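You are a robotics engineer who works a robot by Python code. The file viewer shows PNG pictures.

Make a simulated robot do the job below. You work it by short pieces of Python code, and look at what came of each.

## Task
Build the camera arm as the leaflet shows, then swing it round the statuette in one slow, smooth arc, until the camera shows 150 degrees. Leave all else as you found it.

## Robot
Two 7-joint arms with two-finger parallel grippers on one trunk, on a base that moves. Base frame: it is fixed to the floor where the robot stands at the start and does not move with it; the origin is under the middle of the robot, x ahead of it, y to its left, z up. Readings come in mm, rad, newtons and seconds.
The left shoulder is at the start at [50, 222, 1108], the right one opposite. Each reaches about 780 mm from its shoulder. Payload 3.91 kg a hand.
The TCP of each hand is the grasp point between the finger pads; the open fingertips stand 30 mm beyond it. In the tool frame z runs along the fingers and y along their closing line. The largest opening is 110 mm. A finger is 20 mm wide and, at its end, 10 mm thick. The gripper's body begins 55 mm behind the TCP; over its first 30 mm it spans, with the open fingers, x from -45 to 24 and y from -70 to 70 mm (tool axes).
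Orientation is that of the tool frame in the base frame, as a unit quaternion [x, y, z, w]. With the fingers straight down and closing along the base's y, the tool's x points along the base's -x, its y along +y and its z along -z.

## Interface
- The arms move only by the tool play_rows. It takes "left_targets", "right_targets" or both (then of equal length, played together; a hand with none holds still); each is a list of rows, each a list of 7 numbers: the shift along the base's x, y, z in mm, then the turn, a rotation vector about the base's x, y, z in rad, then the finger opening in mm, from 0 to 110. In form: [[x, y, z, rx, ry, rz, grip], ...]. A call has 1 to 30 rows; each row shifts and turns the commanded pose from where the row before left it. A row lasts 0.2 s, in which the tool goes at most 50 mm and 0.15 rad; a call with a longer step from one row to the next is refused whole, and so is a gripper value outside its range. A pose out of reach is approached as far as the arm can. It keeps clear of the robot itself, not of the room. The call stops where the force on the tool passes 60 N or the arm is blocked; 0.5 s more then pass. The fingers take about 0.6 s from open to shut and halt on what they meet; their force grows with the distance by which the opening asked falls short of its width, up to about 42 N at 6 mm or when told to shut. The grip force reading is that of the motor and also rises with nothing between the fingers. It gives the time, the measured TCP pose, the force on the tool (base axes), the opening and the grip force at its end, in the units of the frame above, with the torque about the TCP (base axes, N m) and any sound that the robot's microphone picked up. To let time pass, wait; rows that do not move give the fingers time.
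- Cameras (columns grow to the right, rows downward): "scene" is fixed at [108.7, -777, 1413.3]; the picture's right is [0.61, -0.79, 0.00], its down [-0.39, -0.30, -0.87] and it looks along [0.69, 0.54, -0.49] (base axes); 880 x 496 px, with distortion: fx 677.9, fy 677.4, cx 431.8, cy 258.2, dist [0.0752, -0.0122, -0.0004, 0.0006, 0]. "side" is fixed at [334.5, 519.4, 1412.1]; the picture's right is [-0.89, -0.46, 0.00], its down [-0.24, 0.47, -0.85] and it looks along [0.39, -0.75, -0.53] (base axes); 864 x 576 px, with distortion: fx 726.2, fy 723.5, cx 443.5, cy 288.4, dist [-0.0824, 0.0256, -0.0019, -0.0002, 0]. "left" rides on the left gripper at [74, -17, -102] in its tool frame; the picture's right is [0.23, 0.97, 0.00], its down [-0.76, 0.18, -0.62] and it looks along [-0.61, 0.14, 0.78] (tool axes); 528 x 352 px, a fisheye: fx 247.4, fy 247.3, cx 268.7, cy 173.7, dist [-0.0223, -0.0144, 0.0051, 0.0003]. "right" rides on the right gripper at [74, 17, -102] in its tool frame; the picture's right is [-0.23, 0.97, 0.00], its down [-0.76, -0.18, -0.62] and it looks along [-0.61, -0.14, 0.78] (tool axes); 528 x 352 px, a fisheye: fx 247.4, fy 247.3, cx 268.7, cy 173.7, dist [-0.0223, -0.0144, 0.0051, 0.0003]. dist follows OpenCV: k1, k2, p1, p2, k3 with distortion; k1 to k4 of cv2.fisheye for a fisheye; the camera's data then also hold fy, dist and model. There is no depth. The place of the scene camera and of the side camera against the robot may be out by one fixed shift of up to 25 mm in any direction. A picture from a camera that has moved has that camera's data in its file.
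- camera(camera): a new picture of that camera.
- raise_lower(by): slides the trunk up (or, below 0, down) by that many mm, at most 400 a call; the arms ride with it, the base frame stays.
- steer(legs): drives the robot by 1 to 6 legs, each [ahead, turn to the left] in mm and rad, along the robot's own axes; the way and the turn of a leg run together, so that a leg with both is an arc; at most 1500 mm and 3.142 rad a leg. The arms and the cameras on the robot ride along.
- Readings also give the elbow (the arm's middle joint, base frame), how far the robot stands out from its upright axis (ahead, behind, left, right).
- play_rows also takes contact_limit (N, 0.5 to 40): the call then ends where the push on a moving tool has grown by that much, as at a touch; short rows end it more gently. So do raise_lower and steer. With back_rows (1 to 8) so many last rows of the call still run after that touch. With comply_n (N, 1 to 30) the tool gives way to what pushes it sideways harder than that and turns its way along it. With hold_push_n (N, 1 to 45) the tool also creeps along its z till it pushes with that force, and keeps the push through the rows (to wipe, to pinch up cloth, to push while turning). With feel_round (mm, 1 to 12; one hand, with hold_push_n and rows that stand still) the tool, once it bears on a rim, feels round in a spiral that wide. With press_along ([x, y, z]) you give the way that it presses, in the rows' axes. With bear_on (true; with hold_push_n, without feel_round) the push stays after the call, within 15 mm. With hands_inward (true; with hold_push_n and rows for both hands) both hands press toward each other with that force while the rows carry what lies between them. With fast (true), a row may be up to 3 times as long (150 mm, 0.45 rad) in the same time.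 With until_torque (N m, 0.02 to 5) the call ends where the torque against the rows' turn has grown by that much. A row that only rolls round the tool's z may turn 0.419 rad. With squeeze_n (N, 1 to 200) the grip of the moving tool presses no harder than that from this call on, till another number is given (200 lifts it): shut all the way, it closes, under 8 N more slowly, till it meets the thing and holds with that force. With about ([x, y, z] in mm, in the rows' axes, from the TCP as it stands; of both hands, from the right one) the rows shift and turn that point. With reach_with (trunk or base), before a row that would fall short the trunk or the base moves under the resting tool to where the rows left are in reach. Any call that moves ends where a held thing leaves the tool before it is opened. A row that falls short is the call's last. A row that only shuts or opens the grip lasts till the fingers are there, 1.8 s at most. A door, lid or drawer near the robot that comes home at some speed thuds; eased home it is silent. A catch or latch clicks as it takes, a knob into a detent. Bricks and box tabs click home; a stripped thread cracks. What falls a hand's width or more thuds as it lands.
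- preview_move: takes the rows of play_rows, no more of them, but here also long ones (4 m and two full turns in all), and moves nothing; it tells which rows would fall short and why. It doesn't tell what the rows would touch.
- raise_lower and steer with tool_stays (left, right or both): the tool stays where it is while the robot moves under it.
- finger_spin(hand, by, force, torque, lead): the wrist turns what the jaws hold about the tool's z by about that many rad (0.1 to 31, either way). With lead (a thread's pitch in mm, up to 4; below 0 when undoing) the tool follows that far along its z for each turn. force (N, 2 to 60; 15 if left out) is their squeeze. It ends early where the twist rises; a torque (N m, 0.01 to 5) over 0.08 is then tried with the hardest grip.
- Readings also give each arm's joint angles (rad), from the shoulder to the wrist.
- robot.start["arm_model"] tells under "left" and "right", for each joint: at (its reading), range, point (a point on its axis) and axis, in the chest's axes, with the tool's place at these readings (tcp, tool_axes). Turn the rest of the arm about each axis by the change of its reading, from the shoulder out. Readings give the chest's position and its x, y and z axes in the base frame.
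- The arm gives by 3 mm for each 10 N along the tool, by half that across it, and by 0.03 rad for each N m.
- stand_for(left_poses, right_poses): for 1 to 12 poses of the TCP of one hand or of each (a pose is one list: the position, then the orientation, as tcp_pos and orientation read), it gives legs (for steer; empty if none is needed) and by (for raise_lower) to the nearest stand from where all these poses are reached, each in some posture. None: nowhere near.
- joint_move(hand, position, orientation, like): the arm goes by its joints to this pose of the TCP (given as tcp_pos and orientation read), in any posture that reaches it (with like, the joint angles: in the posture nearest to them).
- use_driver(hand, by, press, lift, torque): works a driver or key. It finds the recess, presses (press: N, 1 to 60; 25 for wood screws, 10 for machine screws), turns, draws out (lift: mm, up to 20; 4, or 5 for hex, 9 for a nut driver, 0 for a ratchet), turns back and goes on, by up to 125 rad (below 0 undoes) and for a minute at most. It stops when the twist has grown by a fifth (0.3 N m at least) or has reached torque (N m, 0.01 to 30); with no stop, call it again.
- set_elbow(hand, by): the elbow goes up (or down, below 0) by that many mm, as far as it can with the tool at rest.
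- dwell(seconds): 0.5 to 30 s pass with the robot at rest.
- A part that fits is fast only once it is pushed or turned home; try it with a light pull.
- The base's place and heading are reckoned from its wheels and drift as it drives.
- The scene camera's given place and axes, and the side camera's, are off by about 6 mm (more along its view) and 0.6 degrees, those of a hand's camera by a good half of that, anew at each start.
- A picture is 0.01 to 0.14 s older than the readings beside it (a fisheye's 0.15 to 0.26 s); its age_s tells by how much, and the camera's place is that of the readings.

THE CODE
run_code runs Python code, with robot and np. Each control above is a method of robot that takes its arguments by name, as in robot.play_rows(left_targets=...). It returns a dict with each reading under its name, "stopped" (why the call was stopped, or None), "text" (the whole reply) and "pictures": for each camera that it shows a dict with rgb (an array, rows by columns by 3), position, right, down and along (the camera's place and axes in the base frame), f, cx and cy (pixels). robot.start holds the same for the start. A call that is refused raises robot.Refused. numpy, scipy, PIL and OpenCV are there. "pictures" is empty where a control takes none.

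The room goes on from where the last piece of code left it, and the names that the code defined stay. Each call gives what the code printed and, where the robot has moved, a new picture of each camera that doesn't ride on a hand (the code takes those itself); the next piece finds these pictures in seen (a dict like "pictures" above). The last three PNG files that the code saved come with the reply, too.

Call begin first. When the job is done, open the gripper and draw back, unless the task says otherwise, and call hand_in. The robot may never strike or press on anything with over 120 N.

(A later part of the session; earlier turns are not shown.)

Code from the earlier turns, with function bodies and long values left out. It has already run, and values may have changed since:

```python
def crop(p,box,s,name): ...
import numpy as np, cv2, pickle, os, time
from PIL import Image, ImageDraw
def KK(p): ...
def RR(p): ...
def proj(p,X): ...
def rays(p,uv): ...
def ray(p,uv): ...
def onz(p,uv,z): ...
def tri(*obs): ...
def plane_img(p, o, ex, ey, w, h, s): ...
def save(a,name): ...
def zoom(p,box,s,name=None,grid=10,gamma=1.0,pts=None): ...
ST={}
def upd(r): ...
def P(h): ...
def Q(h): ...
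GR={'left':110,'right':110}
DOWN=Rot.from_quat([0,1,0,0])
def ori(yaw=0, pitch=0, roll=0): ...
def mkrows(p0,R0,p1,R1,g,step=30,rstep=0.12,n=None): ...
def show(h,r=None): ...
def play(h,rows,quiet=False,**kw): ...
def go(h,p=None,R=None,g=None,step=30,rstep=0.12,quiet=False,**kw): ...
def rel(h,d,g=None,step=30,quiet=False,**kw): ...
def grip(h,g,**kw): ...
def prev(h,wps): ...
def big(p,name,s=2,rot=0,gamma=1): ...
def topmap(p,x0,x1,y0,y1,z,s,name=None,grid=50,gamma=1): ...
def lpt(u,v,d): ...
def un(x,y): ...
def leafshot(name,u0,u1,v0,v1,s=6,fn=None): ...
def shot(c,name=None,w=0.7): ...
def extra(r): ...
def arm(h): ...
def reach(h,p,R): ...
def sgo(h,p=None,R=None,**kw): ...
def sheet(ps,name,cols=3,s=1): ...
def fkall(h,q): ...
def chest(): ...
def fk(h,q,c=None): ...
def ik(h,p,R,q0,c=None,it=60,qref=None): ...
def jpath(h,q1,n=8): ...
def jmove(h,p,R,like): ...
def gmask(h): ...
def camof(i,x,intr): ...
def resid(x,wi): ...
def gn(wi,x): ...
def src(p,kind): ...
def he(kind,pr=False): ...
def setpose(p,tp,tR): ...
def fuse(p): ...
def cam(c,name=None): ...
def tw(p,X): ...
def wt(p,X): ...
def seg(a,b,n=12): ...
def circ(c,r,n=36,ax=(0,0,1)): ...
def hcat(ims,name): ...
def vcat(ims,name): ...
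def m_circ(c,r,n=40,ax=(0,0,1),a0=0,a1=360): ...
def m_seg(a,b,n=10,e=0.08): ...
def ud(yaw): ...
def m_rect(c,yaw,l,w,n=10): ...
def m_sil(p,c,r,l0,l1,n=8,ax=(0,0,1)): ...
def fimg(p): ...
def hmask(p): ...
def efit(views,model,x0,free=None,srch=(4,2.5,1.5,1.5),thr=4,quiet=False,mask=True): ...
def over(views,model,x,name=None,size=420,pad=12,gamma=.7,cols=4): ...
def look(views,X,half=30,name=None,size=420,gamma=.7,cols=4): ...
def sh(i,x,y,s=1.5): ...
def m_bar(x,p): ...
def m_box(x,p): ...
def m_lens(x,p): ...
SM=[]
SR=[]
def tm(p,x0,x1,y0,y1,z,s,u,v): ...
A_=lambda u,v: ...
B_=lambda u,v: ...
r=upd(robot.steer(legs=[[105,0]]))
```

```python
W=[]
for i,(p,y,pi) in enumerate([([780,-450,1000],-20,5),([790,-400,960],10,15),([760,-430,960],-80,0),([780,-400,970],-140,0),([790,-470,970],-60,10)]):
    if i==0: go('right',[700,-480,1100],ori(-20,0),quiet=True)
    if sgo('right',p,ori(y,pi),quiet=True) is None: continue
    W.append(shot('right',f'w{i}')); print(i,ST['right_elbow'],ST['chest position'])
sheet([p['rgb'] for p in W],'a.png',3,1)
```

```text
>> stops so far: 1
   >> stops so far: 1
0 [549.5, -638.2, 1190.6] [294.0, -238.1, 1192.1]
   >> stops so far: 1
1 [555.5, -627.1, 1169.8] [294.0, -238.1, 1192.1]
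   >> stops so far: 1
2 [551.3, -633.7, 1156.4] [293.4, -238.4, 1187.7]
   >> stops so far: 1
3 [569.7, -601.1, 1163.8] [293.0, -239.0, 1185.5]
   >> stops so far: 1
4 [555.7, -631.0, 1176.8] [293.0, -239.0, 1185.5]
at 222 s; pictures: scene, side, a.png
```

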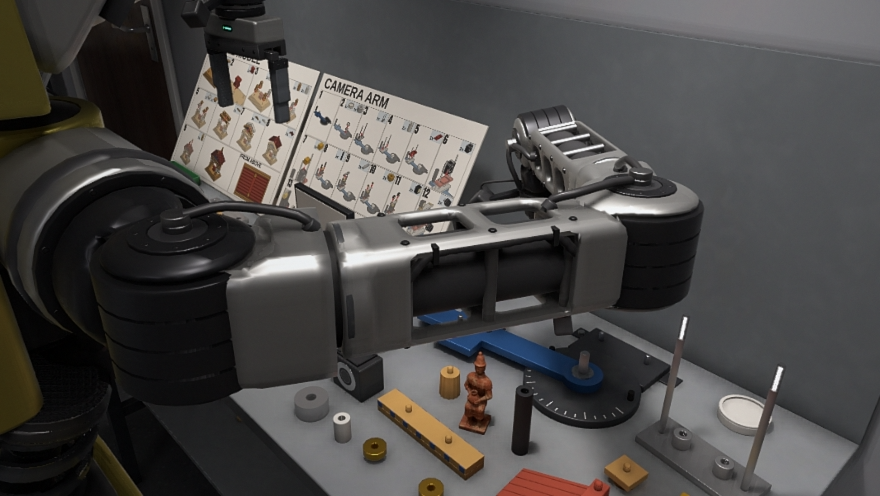

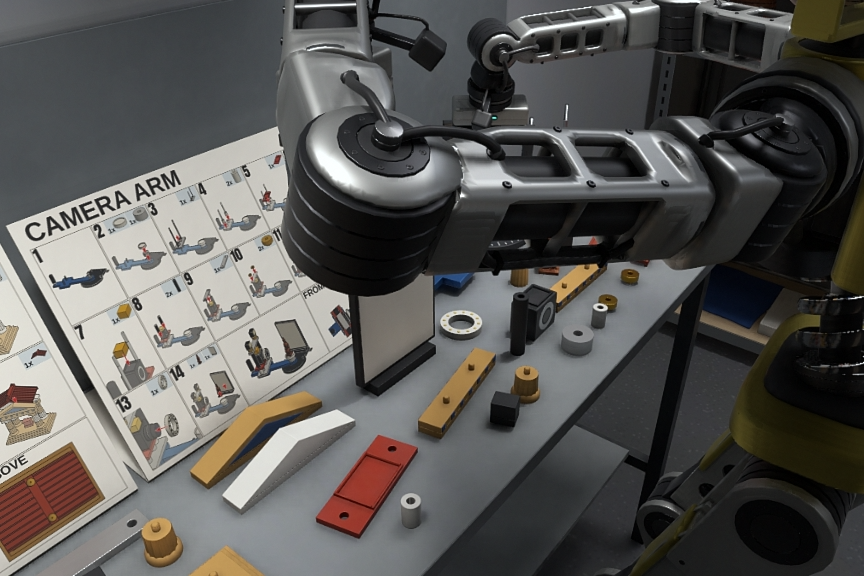

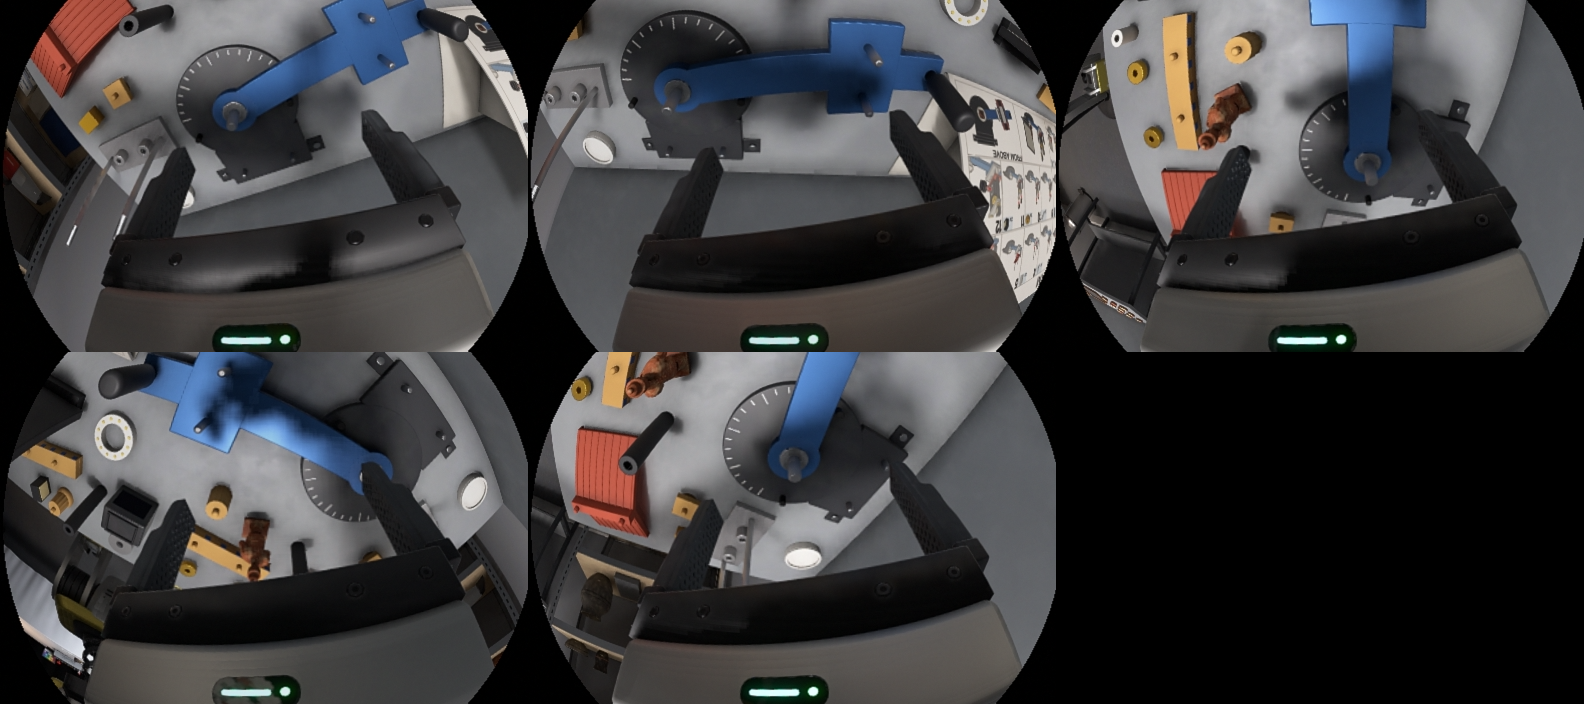

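```python
exec(open('lib3.py').read().split('def extra')[0].split('def shot')[0][:0])
def extra(r):
    keys=('clock','left_','right_','trunk travel','robot x','stands out','chest ','at ','left joints allow','right joints allow','stops so far')
    for l in r['text'].split('\n'):
        if l.strip() and not l.startswith(keys): print('   >>',l)
print(tri((W[0],(231,126)),(W[1],(140,106)),(W[2],(314,181)),(W[4],(268,124))))
print(tri((W[0],(373,18)),(W[1],(349,62)),(W[3],(198,78))),tri((W[0],(394,67)),(W[1],(346,114)),(W[3],(222,21))))
vcat([look(W,[796,-508,865],32,size=320,cols=5),look([W[0],W[1],W[3]],[796,-332,865],55,size=520)],'a.png')
```

```text
(array([ 802.06, -512.06,  871.23]), [0.9, 1.5, 1.9, 1.8])
(array([ 773.07, -334.57,  875.86]), [2.1, 1.0, 1.0]) (array([ 825.53, -332.98,  878.68]), [1.2, 2.7, 2.4])
at 222 s; pictures: a.png
```

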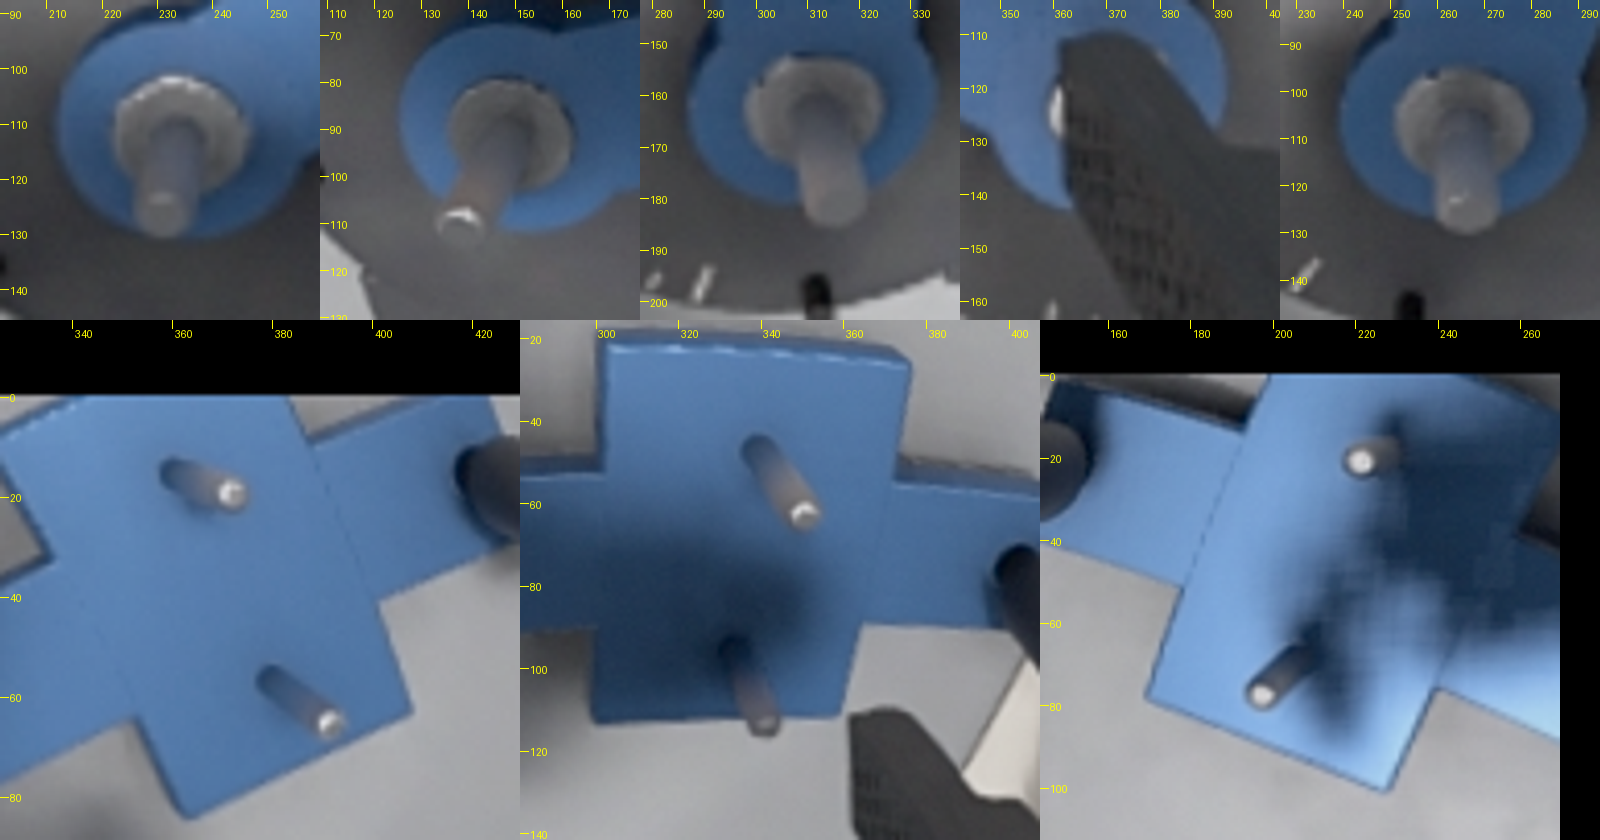

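```python
print(tri((W[0],(231,125.5)),(W[1],(138,110)),(W[2],(315,180)),(W[4],(266,124.5))))
print(tri((W[0],(372,19)),(W[1],(350.5,63)),(W[3],(197,78))),tri((W[0],(391.5,65)),(W[1],(340.5,113)),(W[3],(221,21))))
def m_arm(x,p):
    # px,py,ang, ztop, rhub, wshaft, rc, lc, wc, rpin,zpin, pinspace, rwash,zwash, rpiv,zpiv
    c=np.array([x[0],x[1],x[3]]); u,v=ud(x[2]); o=[]
    o.append(m_circ(c,x[4],24,a0=x[2]+60,a1=x[2]+300))
    for s in(1,-1):
        o.append(m_seg(c+u*25+v*s*x[5]/2,c+u*(x[6]-x[7]/2)+v*s*x[5]/2,12))
        o.append(m_seg(c+u*(x[6]-x[7]/2)+v*s*x[8]/2,c+u*(x[6]+x[7]/2)+v*s*x[8]/2,10))
        for t in(1,-1): o.append(m_seg(c+u*(x[6]+t*x[7]/2)+v*s*x[8]/2,c+u*(x[6]+t*x[7]/2)+v*s*x[5]/2,6))
        k=c+u*x[6]+v*s*x[11]/2; k[2]=0
        o.append(m_sil(p,k,x[9],x[3]+3,x[10]-2,8))
    o.append(m_circ([x[0],x[1],x[13]],x[12],20)); o.append(m_sil(p,[x[0],x[1],0],x[14],x[13]+8,x[15]-2,8))
    return np.concatenate(o)
xarm=efit(W,m_arm,[799.5,-510,90,847.5,27,40,175,64,98,3.3,877,52,14,850,6,878],free=[0,1,2,3,4,5,6,7,8,9,11,12,13,14])
over([W[0],W[1],W[3]],m_arm,xarm,'a.png',size=780,cols=2)
```

```text
(array([ 801.2 , -510.59,  874.66]), [0.3, 1.4, 1.2, 0.2])
(array([ 773.28, -334.6 ,  876.83]), [0.7, 0.4, 0.4]) (array([ 825.35, -334.19,  875.52]), [0.7, 0.7, 0.0])
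fit [ 801.29 -509.67   90.52  845.9    26.1    39.7   175.41   64.6    98.36    3.94  877.     52.42   14.21  847.62    6.03  878.  ] n 568 / 800 mad 0.46
at 222 s; pictures: a.png
```

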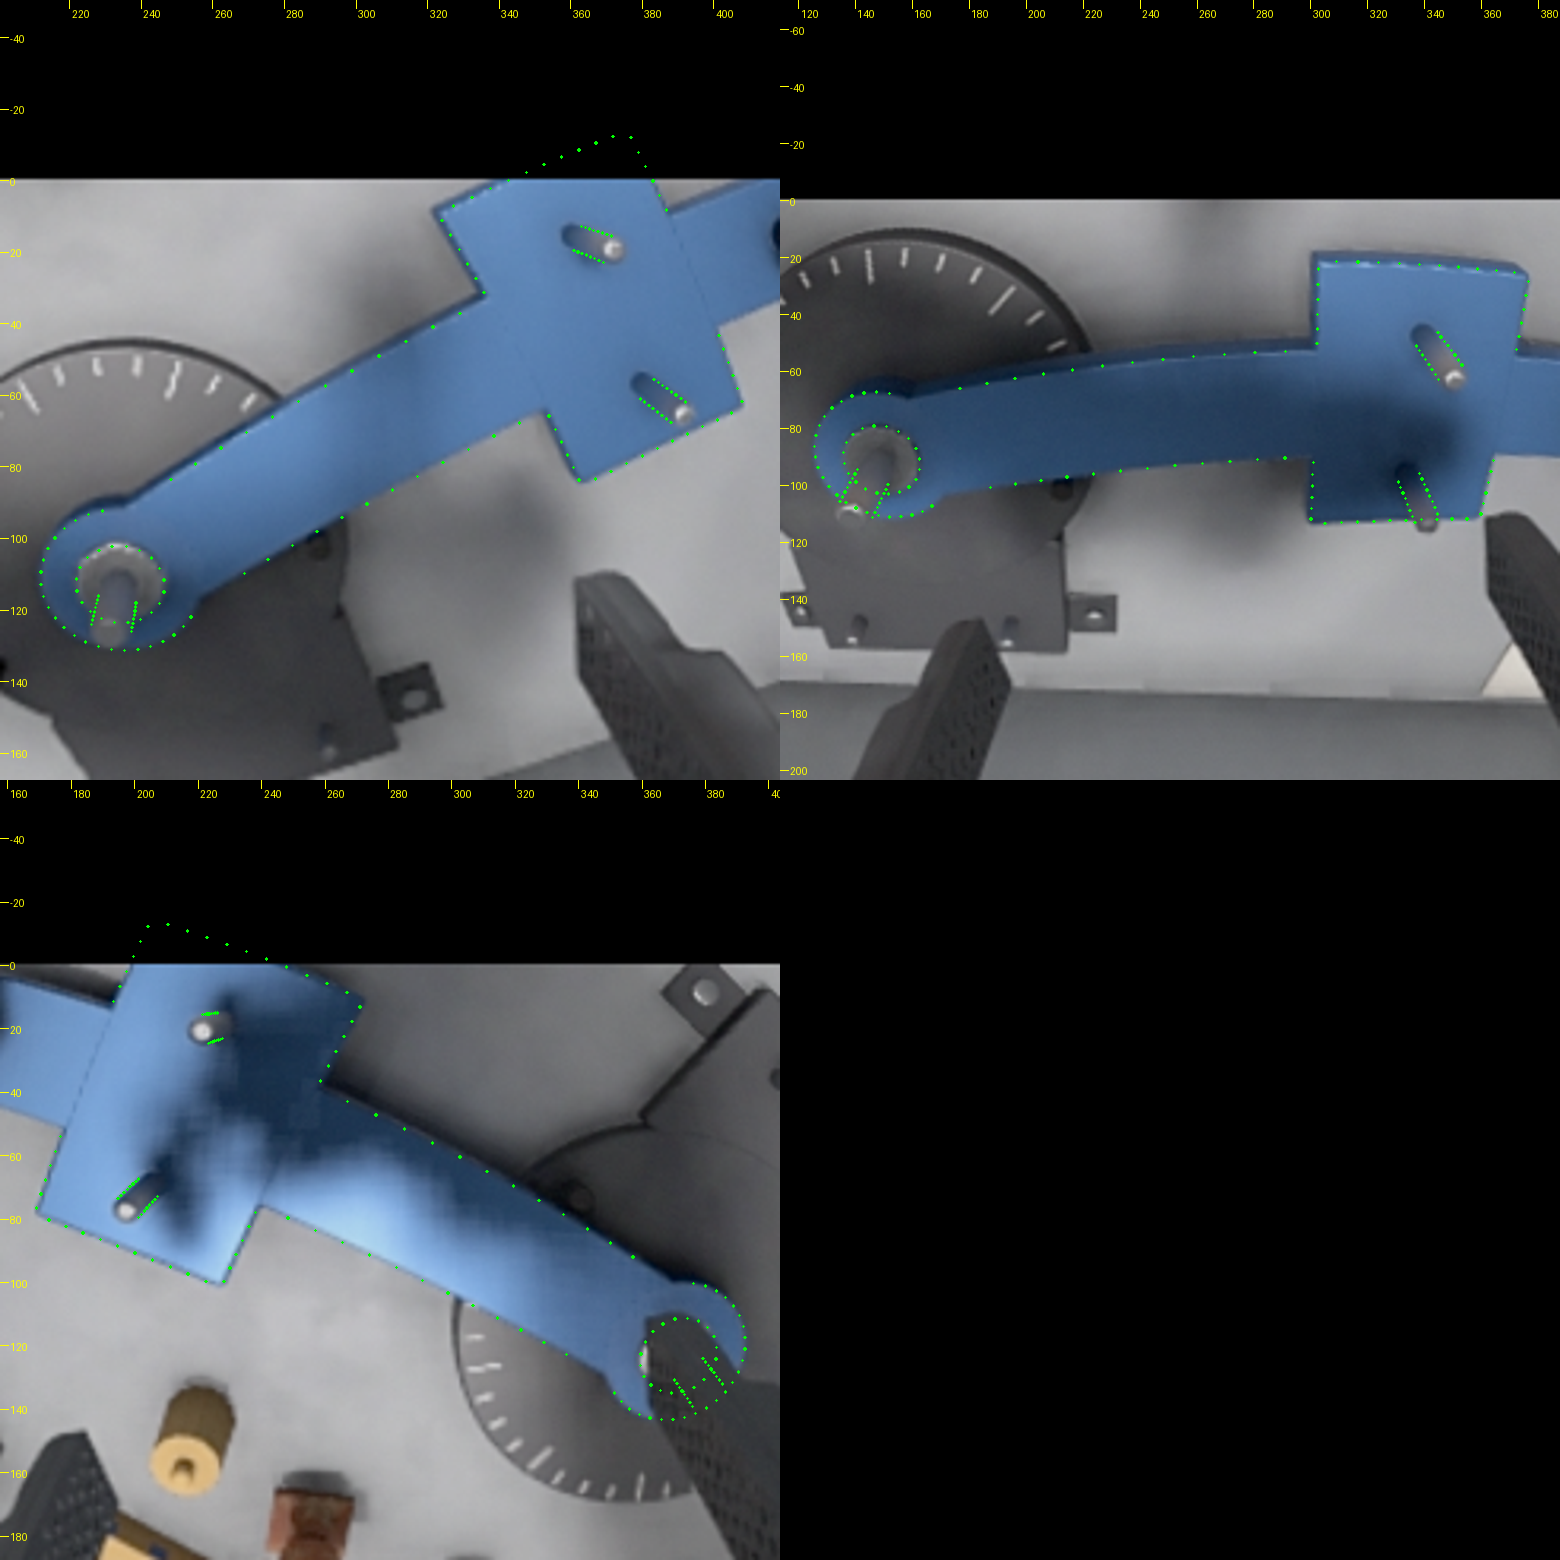

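```python
F=[]
go('right',[700,-400,1000],ori(-30,0),quiet=True)
for i,(p,y,pi) in enumerate([([570,-290,965],-10,0),([560,-330,930],-80,0),([560,-300,960],-170,0),([560,-430,965],-150,0),([560,-420,965],-40,0)]):
    if sgo('right',p,ori(y,pi),quiet=True) is None: continue
    F.append(shot('right',f'f{i}')); print(i,ST['right_elbow'],ST['chest position'],ST['right_joint angles'])
sheet([p['rgb'] for p in F],'a.png',3,1)
```

```text
0 [583.8, -575.4, 1168.1] [293.0, -239.1, 1184.6] [1.513, 0.286, -1.625, 2.117, -1.651, 1.541, -1.293]
1 [554.2, -619.3, 1131.4] [293.0, -239.1, 1184.6] [1.379, 0.447, -1.655, 2.232, -1.808, 1.541, -0.117]
2 [570.7, -585.3, 1113.0] [293.0, -239.1, 1184.6] [1.319, 0.319, -1.482, 2.173, -1.759, 1.712, 1.489]
3 [472.4, -705.8, 1141.0] [292.3, -238.9, 1186.3] [1.337, 0.85, -1.454, 2.381, -1.723, 1.637, 0.829]
4 [487.2, -699.3, 1149.4] [293.6, -237.6, 1187.2] [1.395, 0.801, -1.525, 2.354, -1.719, 1.6, -1.063]
at 240 s; pictures: scene, side, a.png
```

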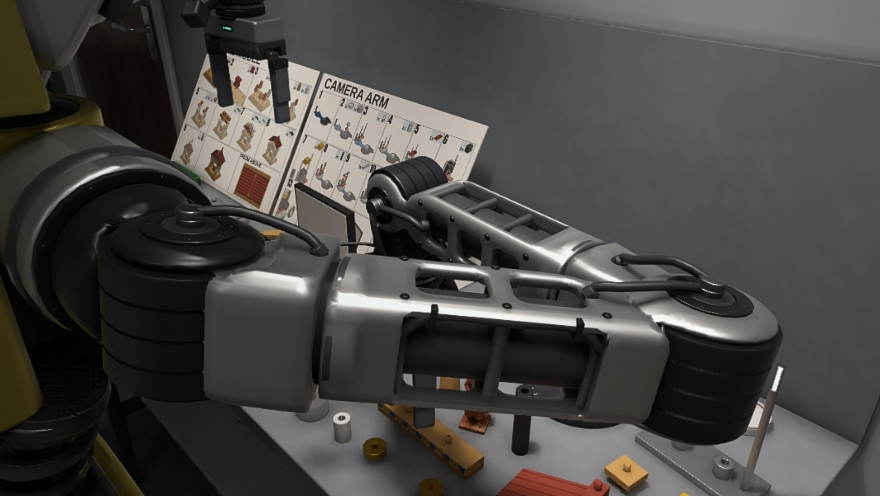

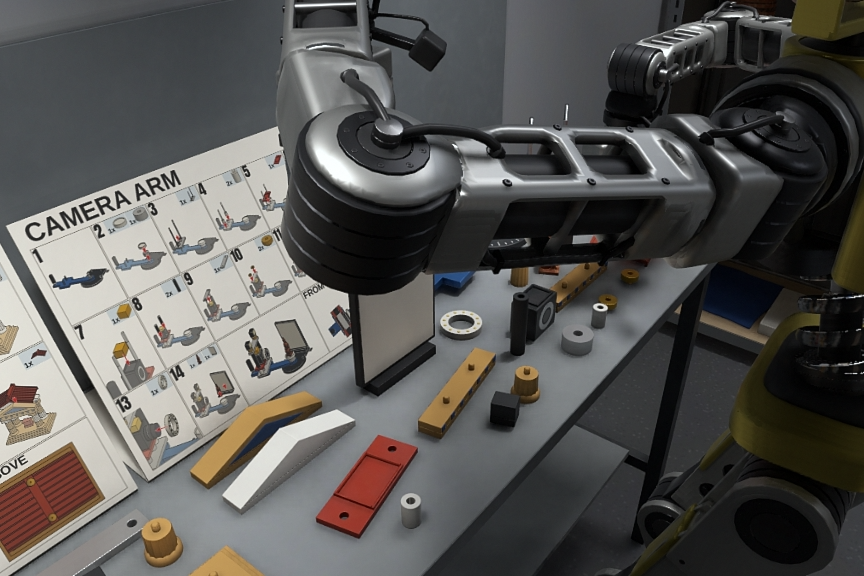

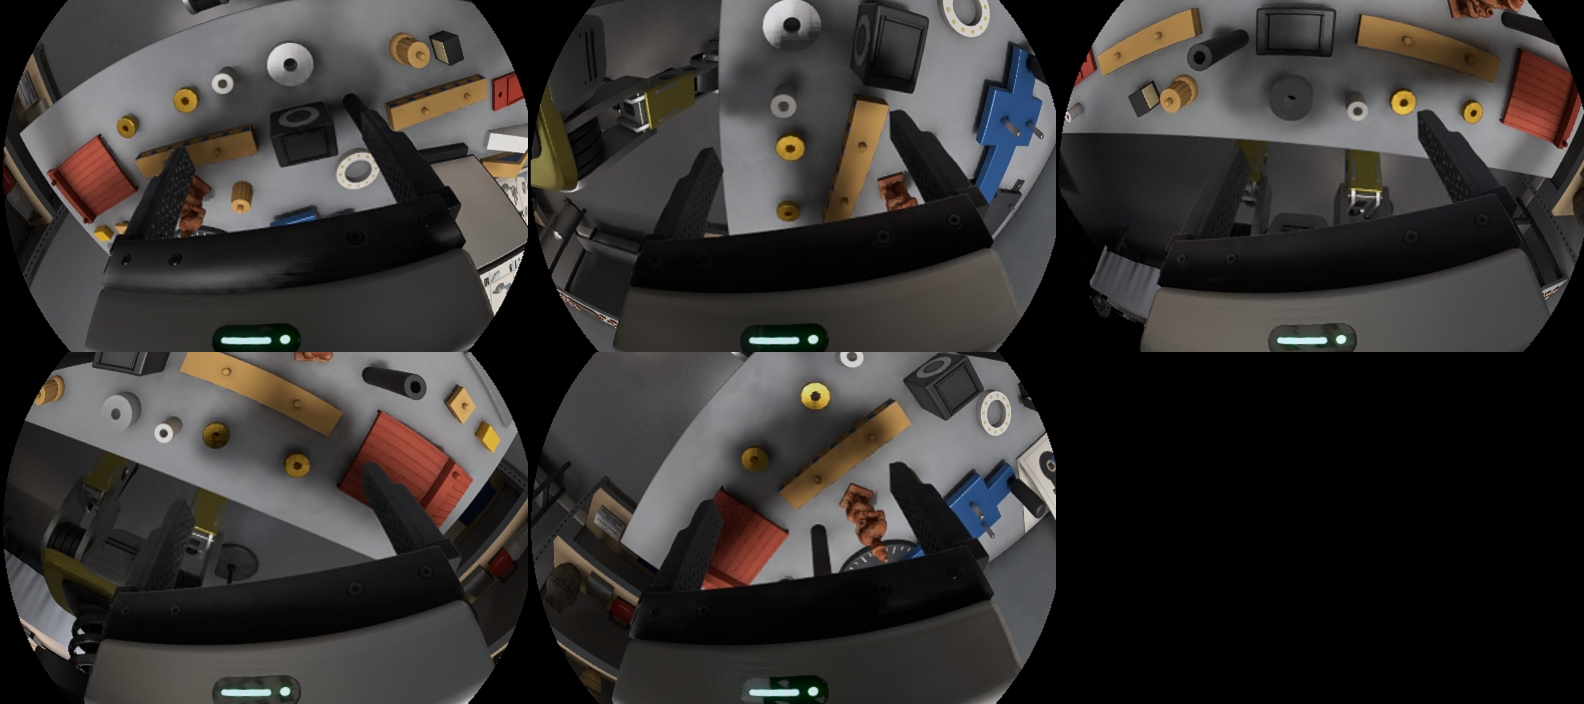

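```python
ZT=821.5
def m_tube(x,p):
    # x,y,ztop,R,r
    return np.concatenate([m_circ(x[:3],x[3],36),m_circ(x[:3],x[4],16),m_sil(p,[x[0],x[1],0],x[3],ZT+2,x[2]-1,6)])
def sh3(i,x,y): return (x-528*(i%3),y-352*(i//3))
OB={}
ims=[]
for n,pts,R,r in [('collar',{0:(290,65),1:(792,24),2:(1292,100),3:(116,414)},20,6.5),('spacer1',{0:(222,84),1:(783,106),2:(1357,111),3:(163,433)},10,4.6),('nut1',{0:(185,100),1:(790,148),2:(1403,103),3:(215,436),4:(815,396)},13,4.2),('nut2',{0:(125,127),1:(787,212),2:(1473,112),3:(297,466),4:(753,460)},13,4.2)]:
    X,e=tri(*[(F[i],sh3(i,*pts[i])) for i in pts]); vs=[F[i] for i in pts]
    OB[n]=efit(vs,m_tube,[*X,R,r]); ims.append(over(vs[:4],m_tube,OB[n],size=350,pad=6))
vcat(ims,'a.png')
```

```text
fit [ 554.83 -263.65  842.91   20.98    6.2 ] n 221 / 256 mad 0.19
fit [ 544.92 -326.33  850.71    9.94    4.28] n 249 / 256 mad 0.21
fit [ 546.96 -375.62  834.54   13.11    4.27] n 316 / 320 mad 0.39
fit [ 538.68 -463.36  834.96   13.53    4.11] n 318 / 320 mad 0.31
at 240 s; pictures: a.png
```

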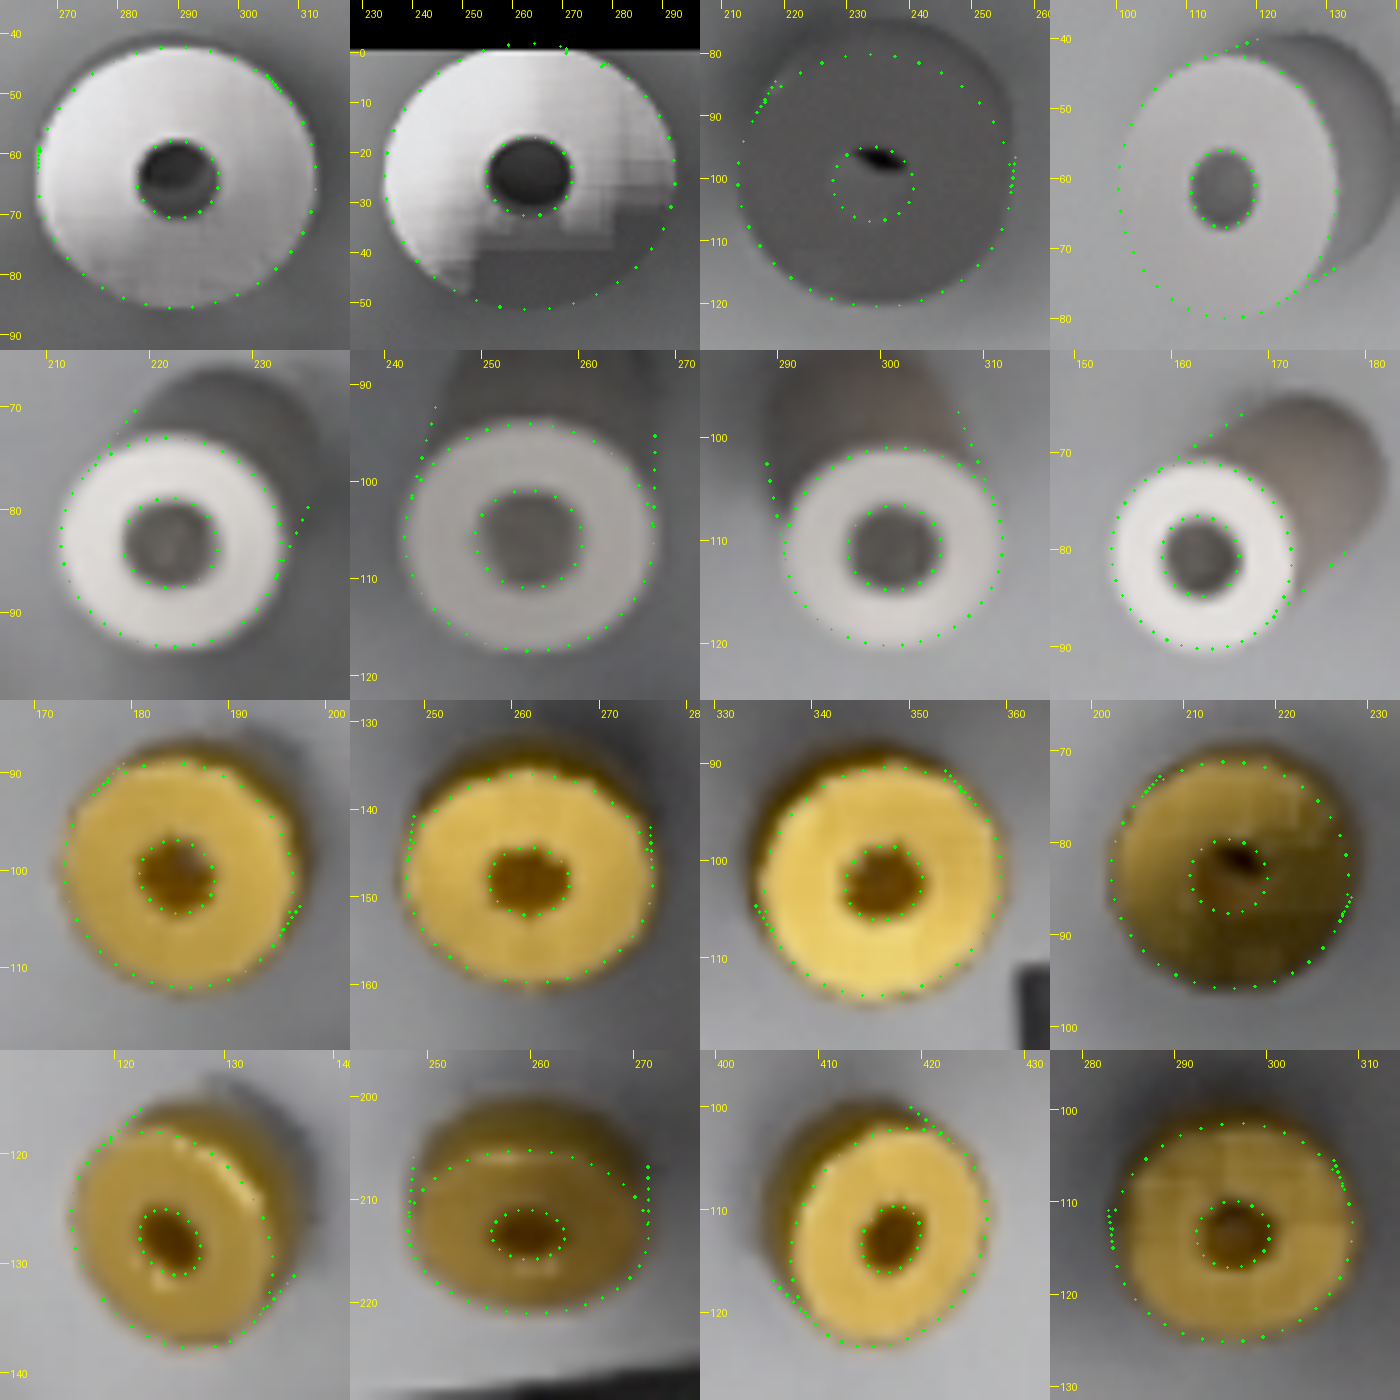

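```python
lib8=r'''
def extra(r):
    keys=('clock','left_','right_','trunk travel','robot x','stands out','chest ','at ','left joints allow','right joints allow','stops so far')
    for l in r['text'].split('\n'):
        if l.strip() and not l.startswith(keys): print('   >>',l)
def rpy(R): return (R*DOWN.inv()).as_euler('xyz',degrees=True)
def force(h,s=0.6):
    upd(robot.dwell(seconds=s)); return np.array(ST[h+'_wrist_force']),np.array(ST[h+'_torque'])
def fine(h,p,R,tol=0.35,n=2,name=None,w=0.6,pt=(0,0,0),**kw):
    # bring the tool point pt to p with orientation R, by the fused pose
    for i in range(n+1):
        s=shot(h,name,w); Tt=np.array(p,float)-R.apply(pt); e=Tt-s['T']; er=(R*s['R'].inv()).as_rotvec()
        if i==n or (np.abs(e).max()<tol and np.linalg.norm(er)<0.004): break
        play(h,mkrows(s['T'],s['R'],Tt,R,GR[h],step=10),quiet=True,**kw)
    print('fine err',e,np.degrees(er)); return s
def down(h,dz,lim=3,step=5,**kw):
    r=rel(h,[0,0,-dz],step=step,contact_limit=lim,**kw); return r
'''
open('lib8.py','w').write(lib8); exec(lib8)
go('right',[500,-420,900],ori(-40,0),g=0)
go('right',[500,-420,862],ori(-40,0))
down('right',16,lim=2.5,step=1)
f=force('right'); s=cam('right'); print(f,s['T'],s['tcp'])
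rel('right',[0,0,1]); f=force('right'); s=cam('right'); print(f,s['T'])
rel('right',[0,0,60])
```

```text
right p [ 499.  -421.3  899. ] rpy [  0.     0.   -39.88] F [0.4, 0.8, 1.4] T [0.01, -0.02, 0.03] gap 0.0 gf 26.9 t 240.8 
right p [ 501.  -419.7  862. ] rpy [  0.     0.   -39.88] F [-0.4, 0.0, -0.5] T [0.01, -0.04, 0.0] gap 0.0 gf 27.3 t 241.7 
   >> stopped in row 14 (right hand): the force on the tool changed by as much as was asked; the commanded pose now lies on the row's line, as far along as the tool got
right p [ 500.6 -419.5  851.1] rpy [  0.     0.   -40.24] F [-0.4, 1.2, 0.1] T [-0.02, 0.02, 0.04] gap 0.0 gf 27.5 t 245.0 STOP stopped in row 14 (right hand): the force on the tool changed by as much as was asked; the commanded pose now lies on the row's line, as far along as the tool got
(array([-0.4,  0.2,  0.2]), array([0.  , 0.03, 0.  ])) [ 501.26 -419.81  850.18] [ 500.5 -419.5  851.1]
right p [ 500.7 -418.5  851.7] rpy [  0.     0.   -40.24] F [0.1, 0.9, -1.0] T [-0.01, -0.02, -0.04] gap 0.0 gf 26.8 t 246.2 
(array([ 0.3, -0.2,  1.1]), array([ 0.  ,  0.03, -0.03])) [ 501.42 -419.55  851.48]
right p [ 500.2 -421.   912.7] rpy [  0.     0.   -40.24] F [0.5, 0.5, -0.8] T [0.01, 0.0, -0.01] gap 0.0 gf 26.5 t 247.7
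at 248 s; pictures: scene, side
```

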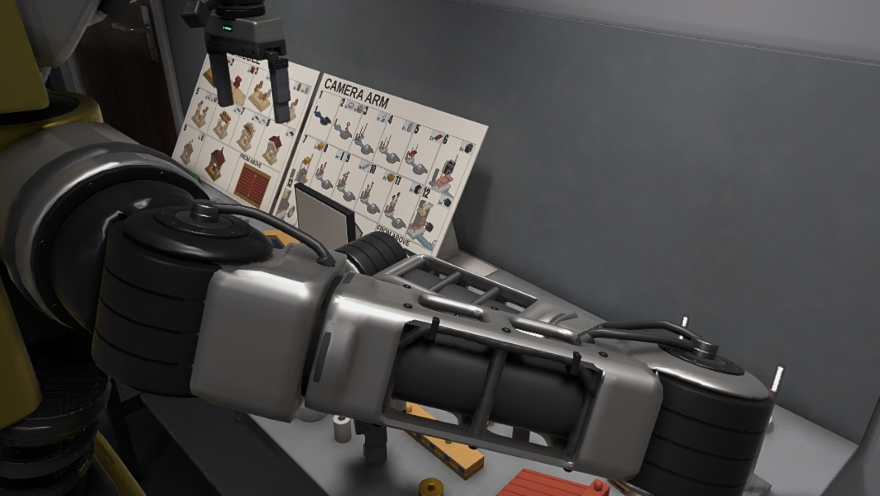

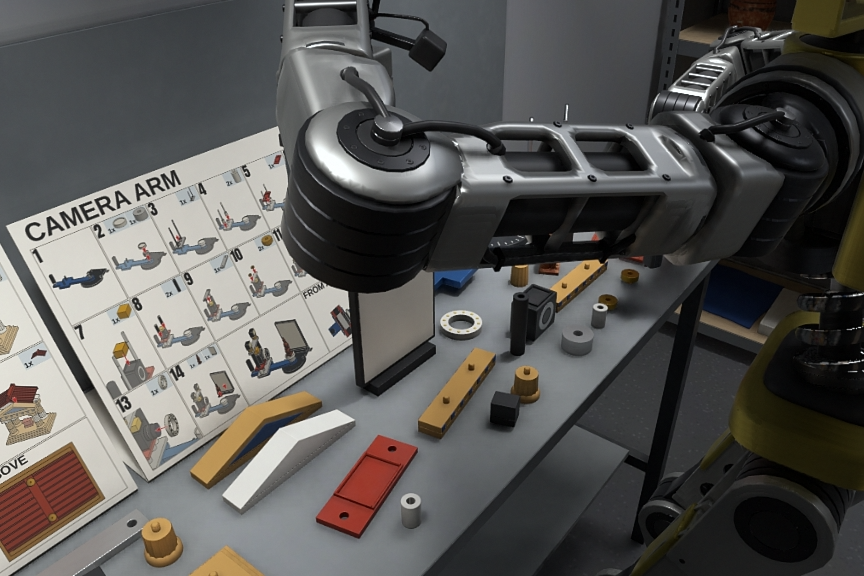

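```python
ZT=820.5
c=OB['collar']; R=ori(-20,0)
go('right',[540,-380,950],R,g=58,quiet=True)
go('right',[c[0],c[1],930],R,quiet=True)
go('right',[c[0],c[1],885],R,quiet=True)
s=fine('right',[c[0],c[1],885],R)
x=efit([s],m_tube,c,free=[0,1]); 
down('right',885-(ZT+34),lim=4)
grip('right',0,squeeze_n=30)
g=shot('right','g_collar'); print(g['T'],force('right'))
rel('right',[0,0,80])
s=shot('right','h_collar')
def m_held(x,p):
    # tool-frame centre x,y,z of a circle about tool z, radius R, r
    ax=p['R'].apply([0,0,1]); c=tw(p,x[:3]); return np.concatenate([m_circ(c,x[3],40,ax),m_circ(c,x[4],20,ax)])
x0=[*wt(g,c[:3]),c[3],c[4]]; print(x0)
xh=efit([s],m_held,x0,free=[0,1],mask=True)
hcat([over([s],m_held,xh,size=600),Image.fromarray(s['rgb'])],'a.png')
```

```text
fine err [ 0.28 -1.17  0.44] [-0.   -0.06 -0.02]
fit [ 555.02 -263.2   842.91   20.98    6.2 ] n 49 / 64 mad 0.43
right p [ 554.3 -263.3  854. ] rpy [  0.     0.   -19.92] F [0.1, -0.5, 0.4] T [-0.01, 0.03, -0.02] gap 58.3 gf 0.0 t 255.3 
right p [ 553.9 -263.3  854. ] rpy [  0.27  -0.19 -20.04] F [-0.6, -0.3, 0.6] T [0.03, 0.02, -0.01] gap 41.0 gf 28.3 t 256.3 
[ 555.02 -263.22  854.19] (array([0.1, 0. , 0. ]), array([-0.02,  0.03, -0.03]))
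right p [ 553.  -262.3  935.1] rpy [  0.27  -0.19 -20.04] F [0.8, -0.1, -0.3] T [-0.01, -0.01, -0.02] gap 41.0 gf 28.5 t 258.7 
[np.float64(0.06955160796064444), np.float64(-0.5067719220118444), np.float64(11.27578720702193), np.float64(20.980010946179263), np.float64(6.203092983755419)]
fit [ 0.05  0.17 11.28 20.98  6.2 ] n 41 / 60 mad 0.46
at 259 s; pictures: scene, side, a.png
```

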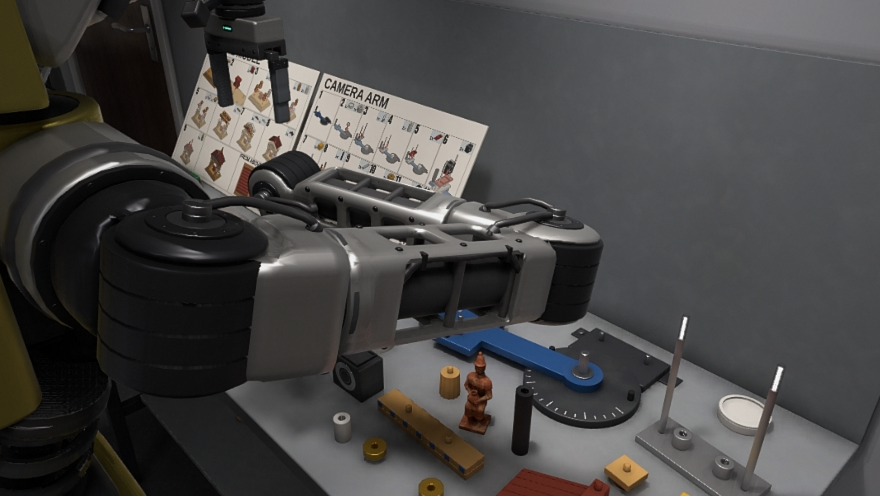

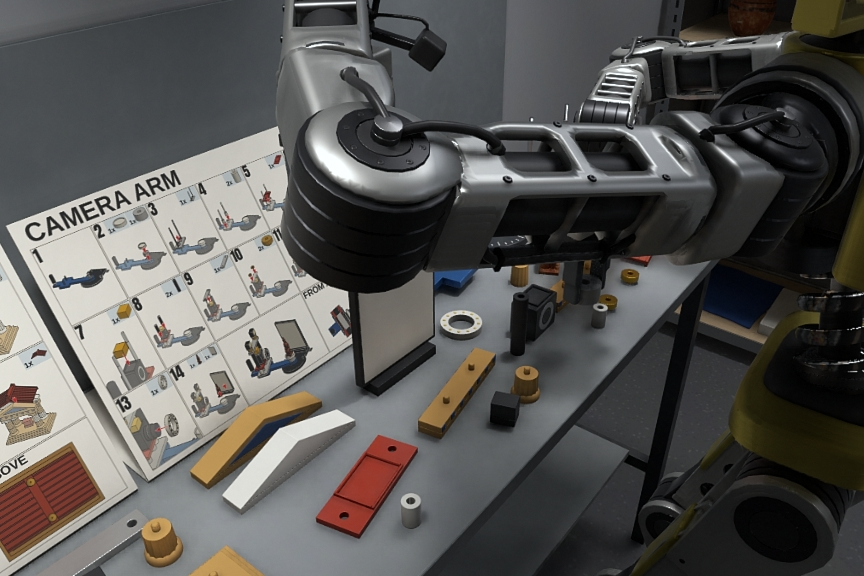

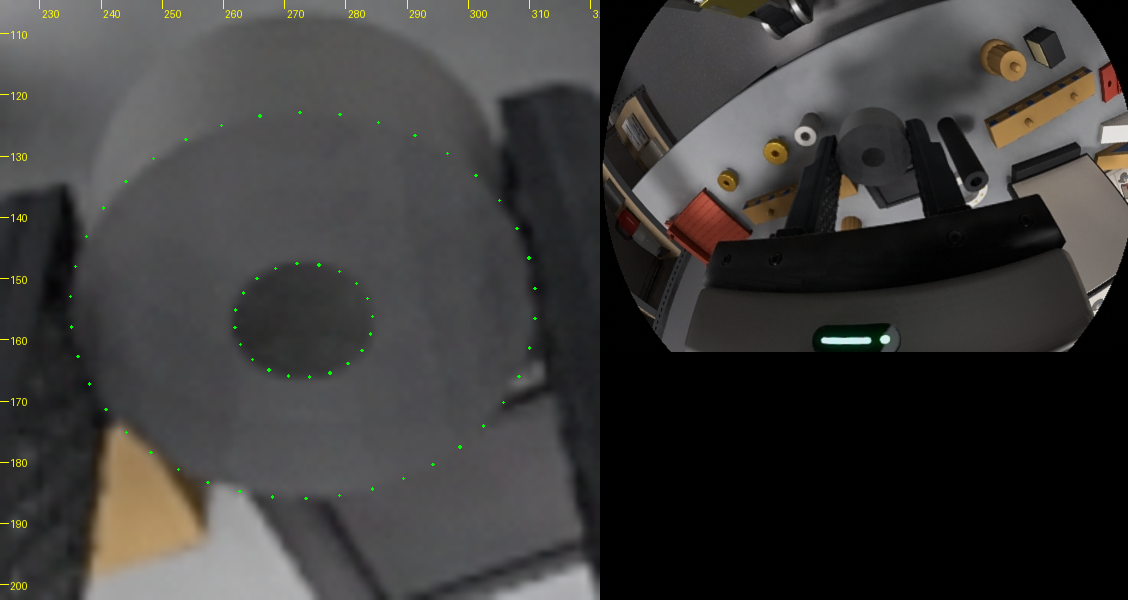

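```python
PIV=np.array([801.3,-509.8]); R=ori(-20,0)
go('right',[600,-280,990],R,quiet=True)
go('right',[PIV[0],PIV[1],990],R,quiet=True)
go('right',[PIV[0],PIV[1],920],R,quiet=True)
def m_base(x,p):
    c=np.array([x[0],x[1],845.9]); u,v=ud(x[2]); o=[m_circ([x[0],x[1],x[3]],x[4],50,a0=100,a1=280)]
    for s in(1,-1):
        o.append(m_seg(c+u*45+v*s*19.85,c+u*140+v*s*19.85,14)); o.append(m_seg(c+u*143.1+v*s*20,c+u*143.1+v*s*49,8))
    return np.concatenate(o)
xb_=efit(W,m_base,[*PIV,90.5,832,72],free=[3,4])
for d in [[0,0,0],[1,0,0],[1,0,0],[-1,0,0],[-1,0,0],[0,1,0],[0,1,0],[0,-1,0],[0,-1,0]]:
    rel('right',d,quiet=True); s=shot('right'); x=efit([s],m_base,xb_,free=[0,1],quiet=True)
    print(d,s['T'],'vis',s['T'][:2]-(x[:2]-PIV),s['tcp'],rpy(s['R']))
over([s],m_base,x,'a.png',size=700)
```

```text
fit [ 801.3  -509.8    90.5   831.09   74.73] n 419 / 470 mad 0.63
[0, 0, 0] [ 801.15 -508.77  920.41] vis [ 801.66 -510.38] [ 801.5 -508.8  919.4] [ -0.16   0.11 -19.97]
[1, 0, 0] [ 801.11 -508.79  920.38] vis [ 801.66 -510.48] [ 801.4 -508.9  919.3] [ -0.16   0.12 -19.98]
[1, 0, 0] [ 802.67 -509.76  920.31] vis [ 803.15 -510.43] [ 802.4 -509.5  920.9] [ -0.24   0.15 -20.01]
[-1, 0, 0] [ 802.67 -509.79  920.27] vis [ 803.1  -510.51] [ 802.4 -509.6  920.9] [ -0.24   0.15 -20.02]
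[-1, 0, 0] [ 801.77 -509.28  920.49] vis [ 801.69 -510.32] [ 801.2 -509.1  920.4] [ -0.2    0.13 -19.94]
[0, 1, 0] [ 802.49 -508.06  920.54] vis [ 802.61 -509.85] [ 801.7 -508.4  921. ] [ -0.2    0.12 -19.88]
[0, 1, 0] [ 803.01 -506.96  920.59] vis [ 802.69 -508.37] [ 803.2 -506.8  921.2] [ -0.2    0.13 -19.98]
[0, -1, 0] [ 802.64 -508.23  920.61] vis [ 802.71 -509.08] [ 802.3 -508.7  920.5] [ -0.25   0.14 -19.96]
[0, -1, 0] [ 801.77 -509.37  920.32] vis [ 801.81 -509.51] [ 801.6 -509.5  920.2] [ -0.23   0.08 -19.98]
at 274 s; pictures: scene, side, a.png
```

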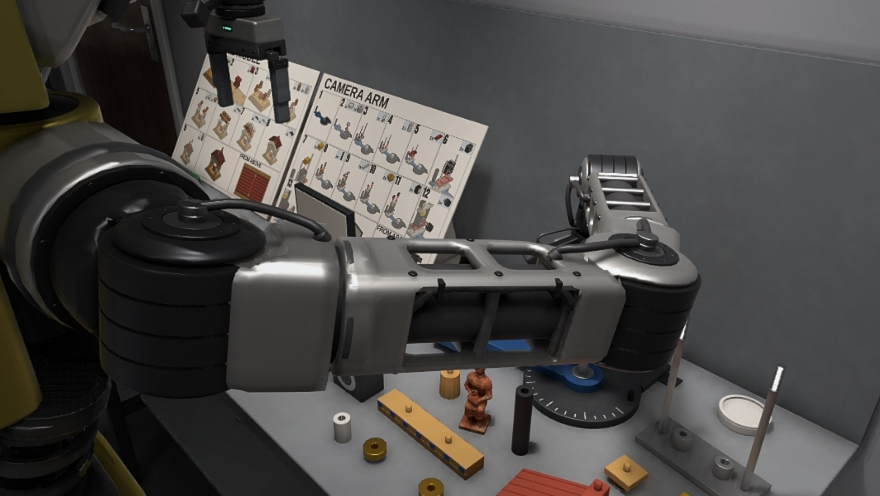

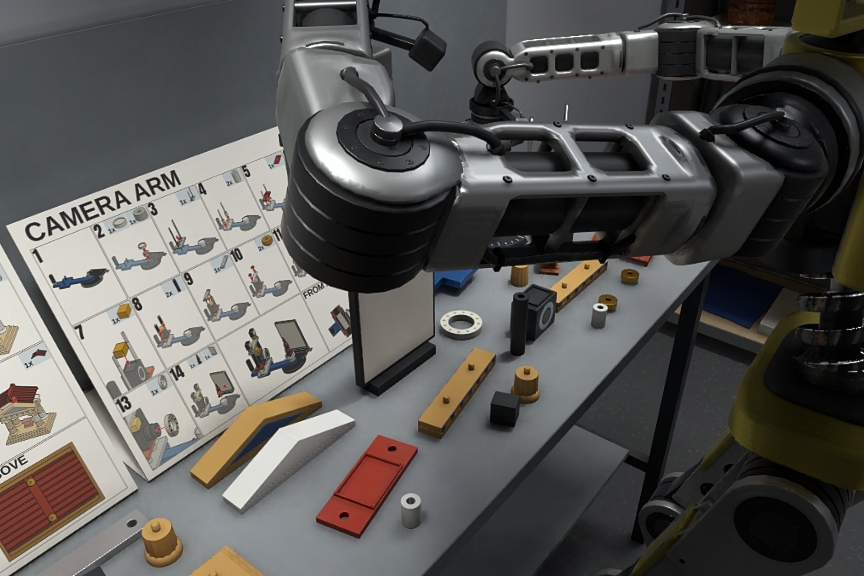

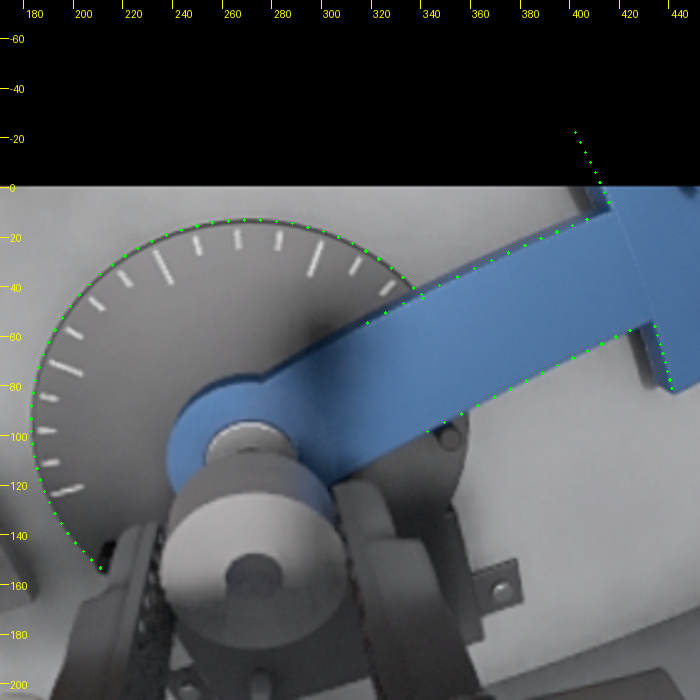

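```python
down('right',16,lim=5,step=2)
s=shot('right'); print(s['T'],force('right'))
if s['T'][2]<906.5:
    down('right',26,lim=6,step=3)
    s=shot('right'); print(s['T'],force('right'))
big(s,'a.png',1.5)
```

```text
right p [ 800.1 -509.4  903.4] rpy [ -0.15   0.21 -19.92] F [-1.0, 1.0, -1.3] T [-0.03, 0.01, -0.01] gap 41.0 gf 28.1 t 276.3 
[ 801.43 -509.35  903.89] (array([ 0.7, -0.4, -0.2]), array([-0.01,  0.01,  0.05]))
   >> stopped in row 9 (right hand): the force on the tool changed by as much as was asked; the commanded pose now lies on the row's line, as far along as the tool got
right p [ 801.3 -509.5  882.7] rpy [ -0.13   0.09 -19.92] F [-0.4, 0.0, 0.9] T [0.0, -0.02, 0.01] gap 41.0 gf 28.7 t 280.2 STOP stopped in row 9 (right hand): the force on the tool changed by as much as was asked; the commanded pose now lies on the row's line, as far along as the tool got
[ 801.81 -509.1   882.58] (array([ 0.7, -0.6,  0.4]), array([-0.03,  0.  ,  0.  ]))
at 281 s; pictures: scene, side, a.png
```

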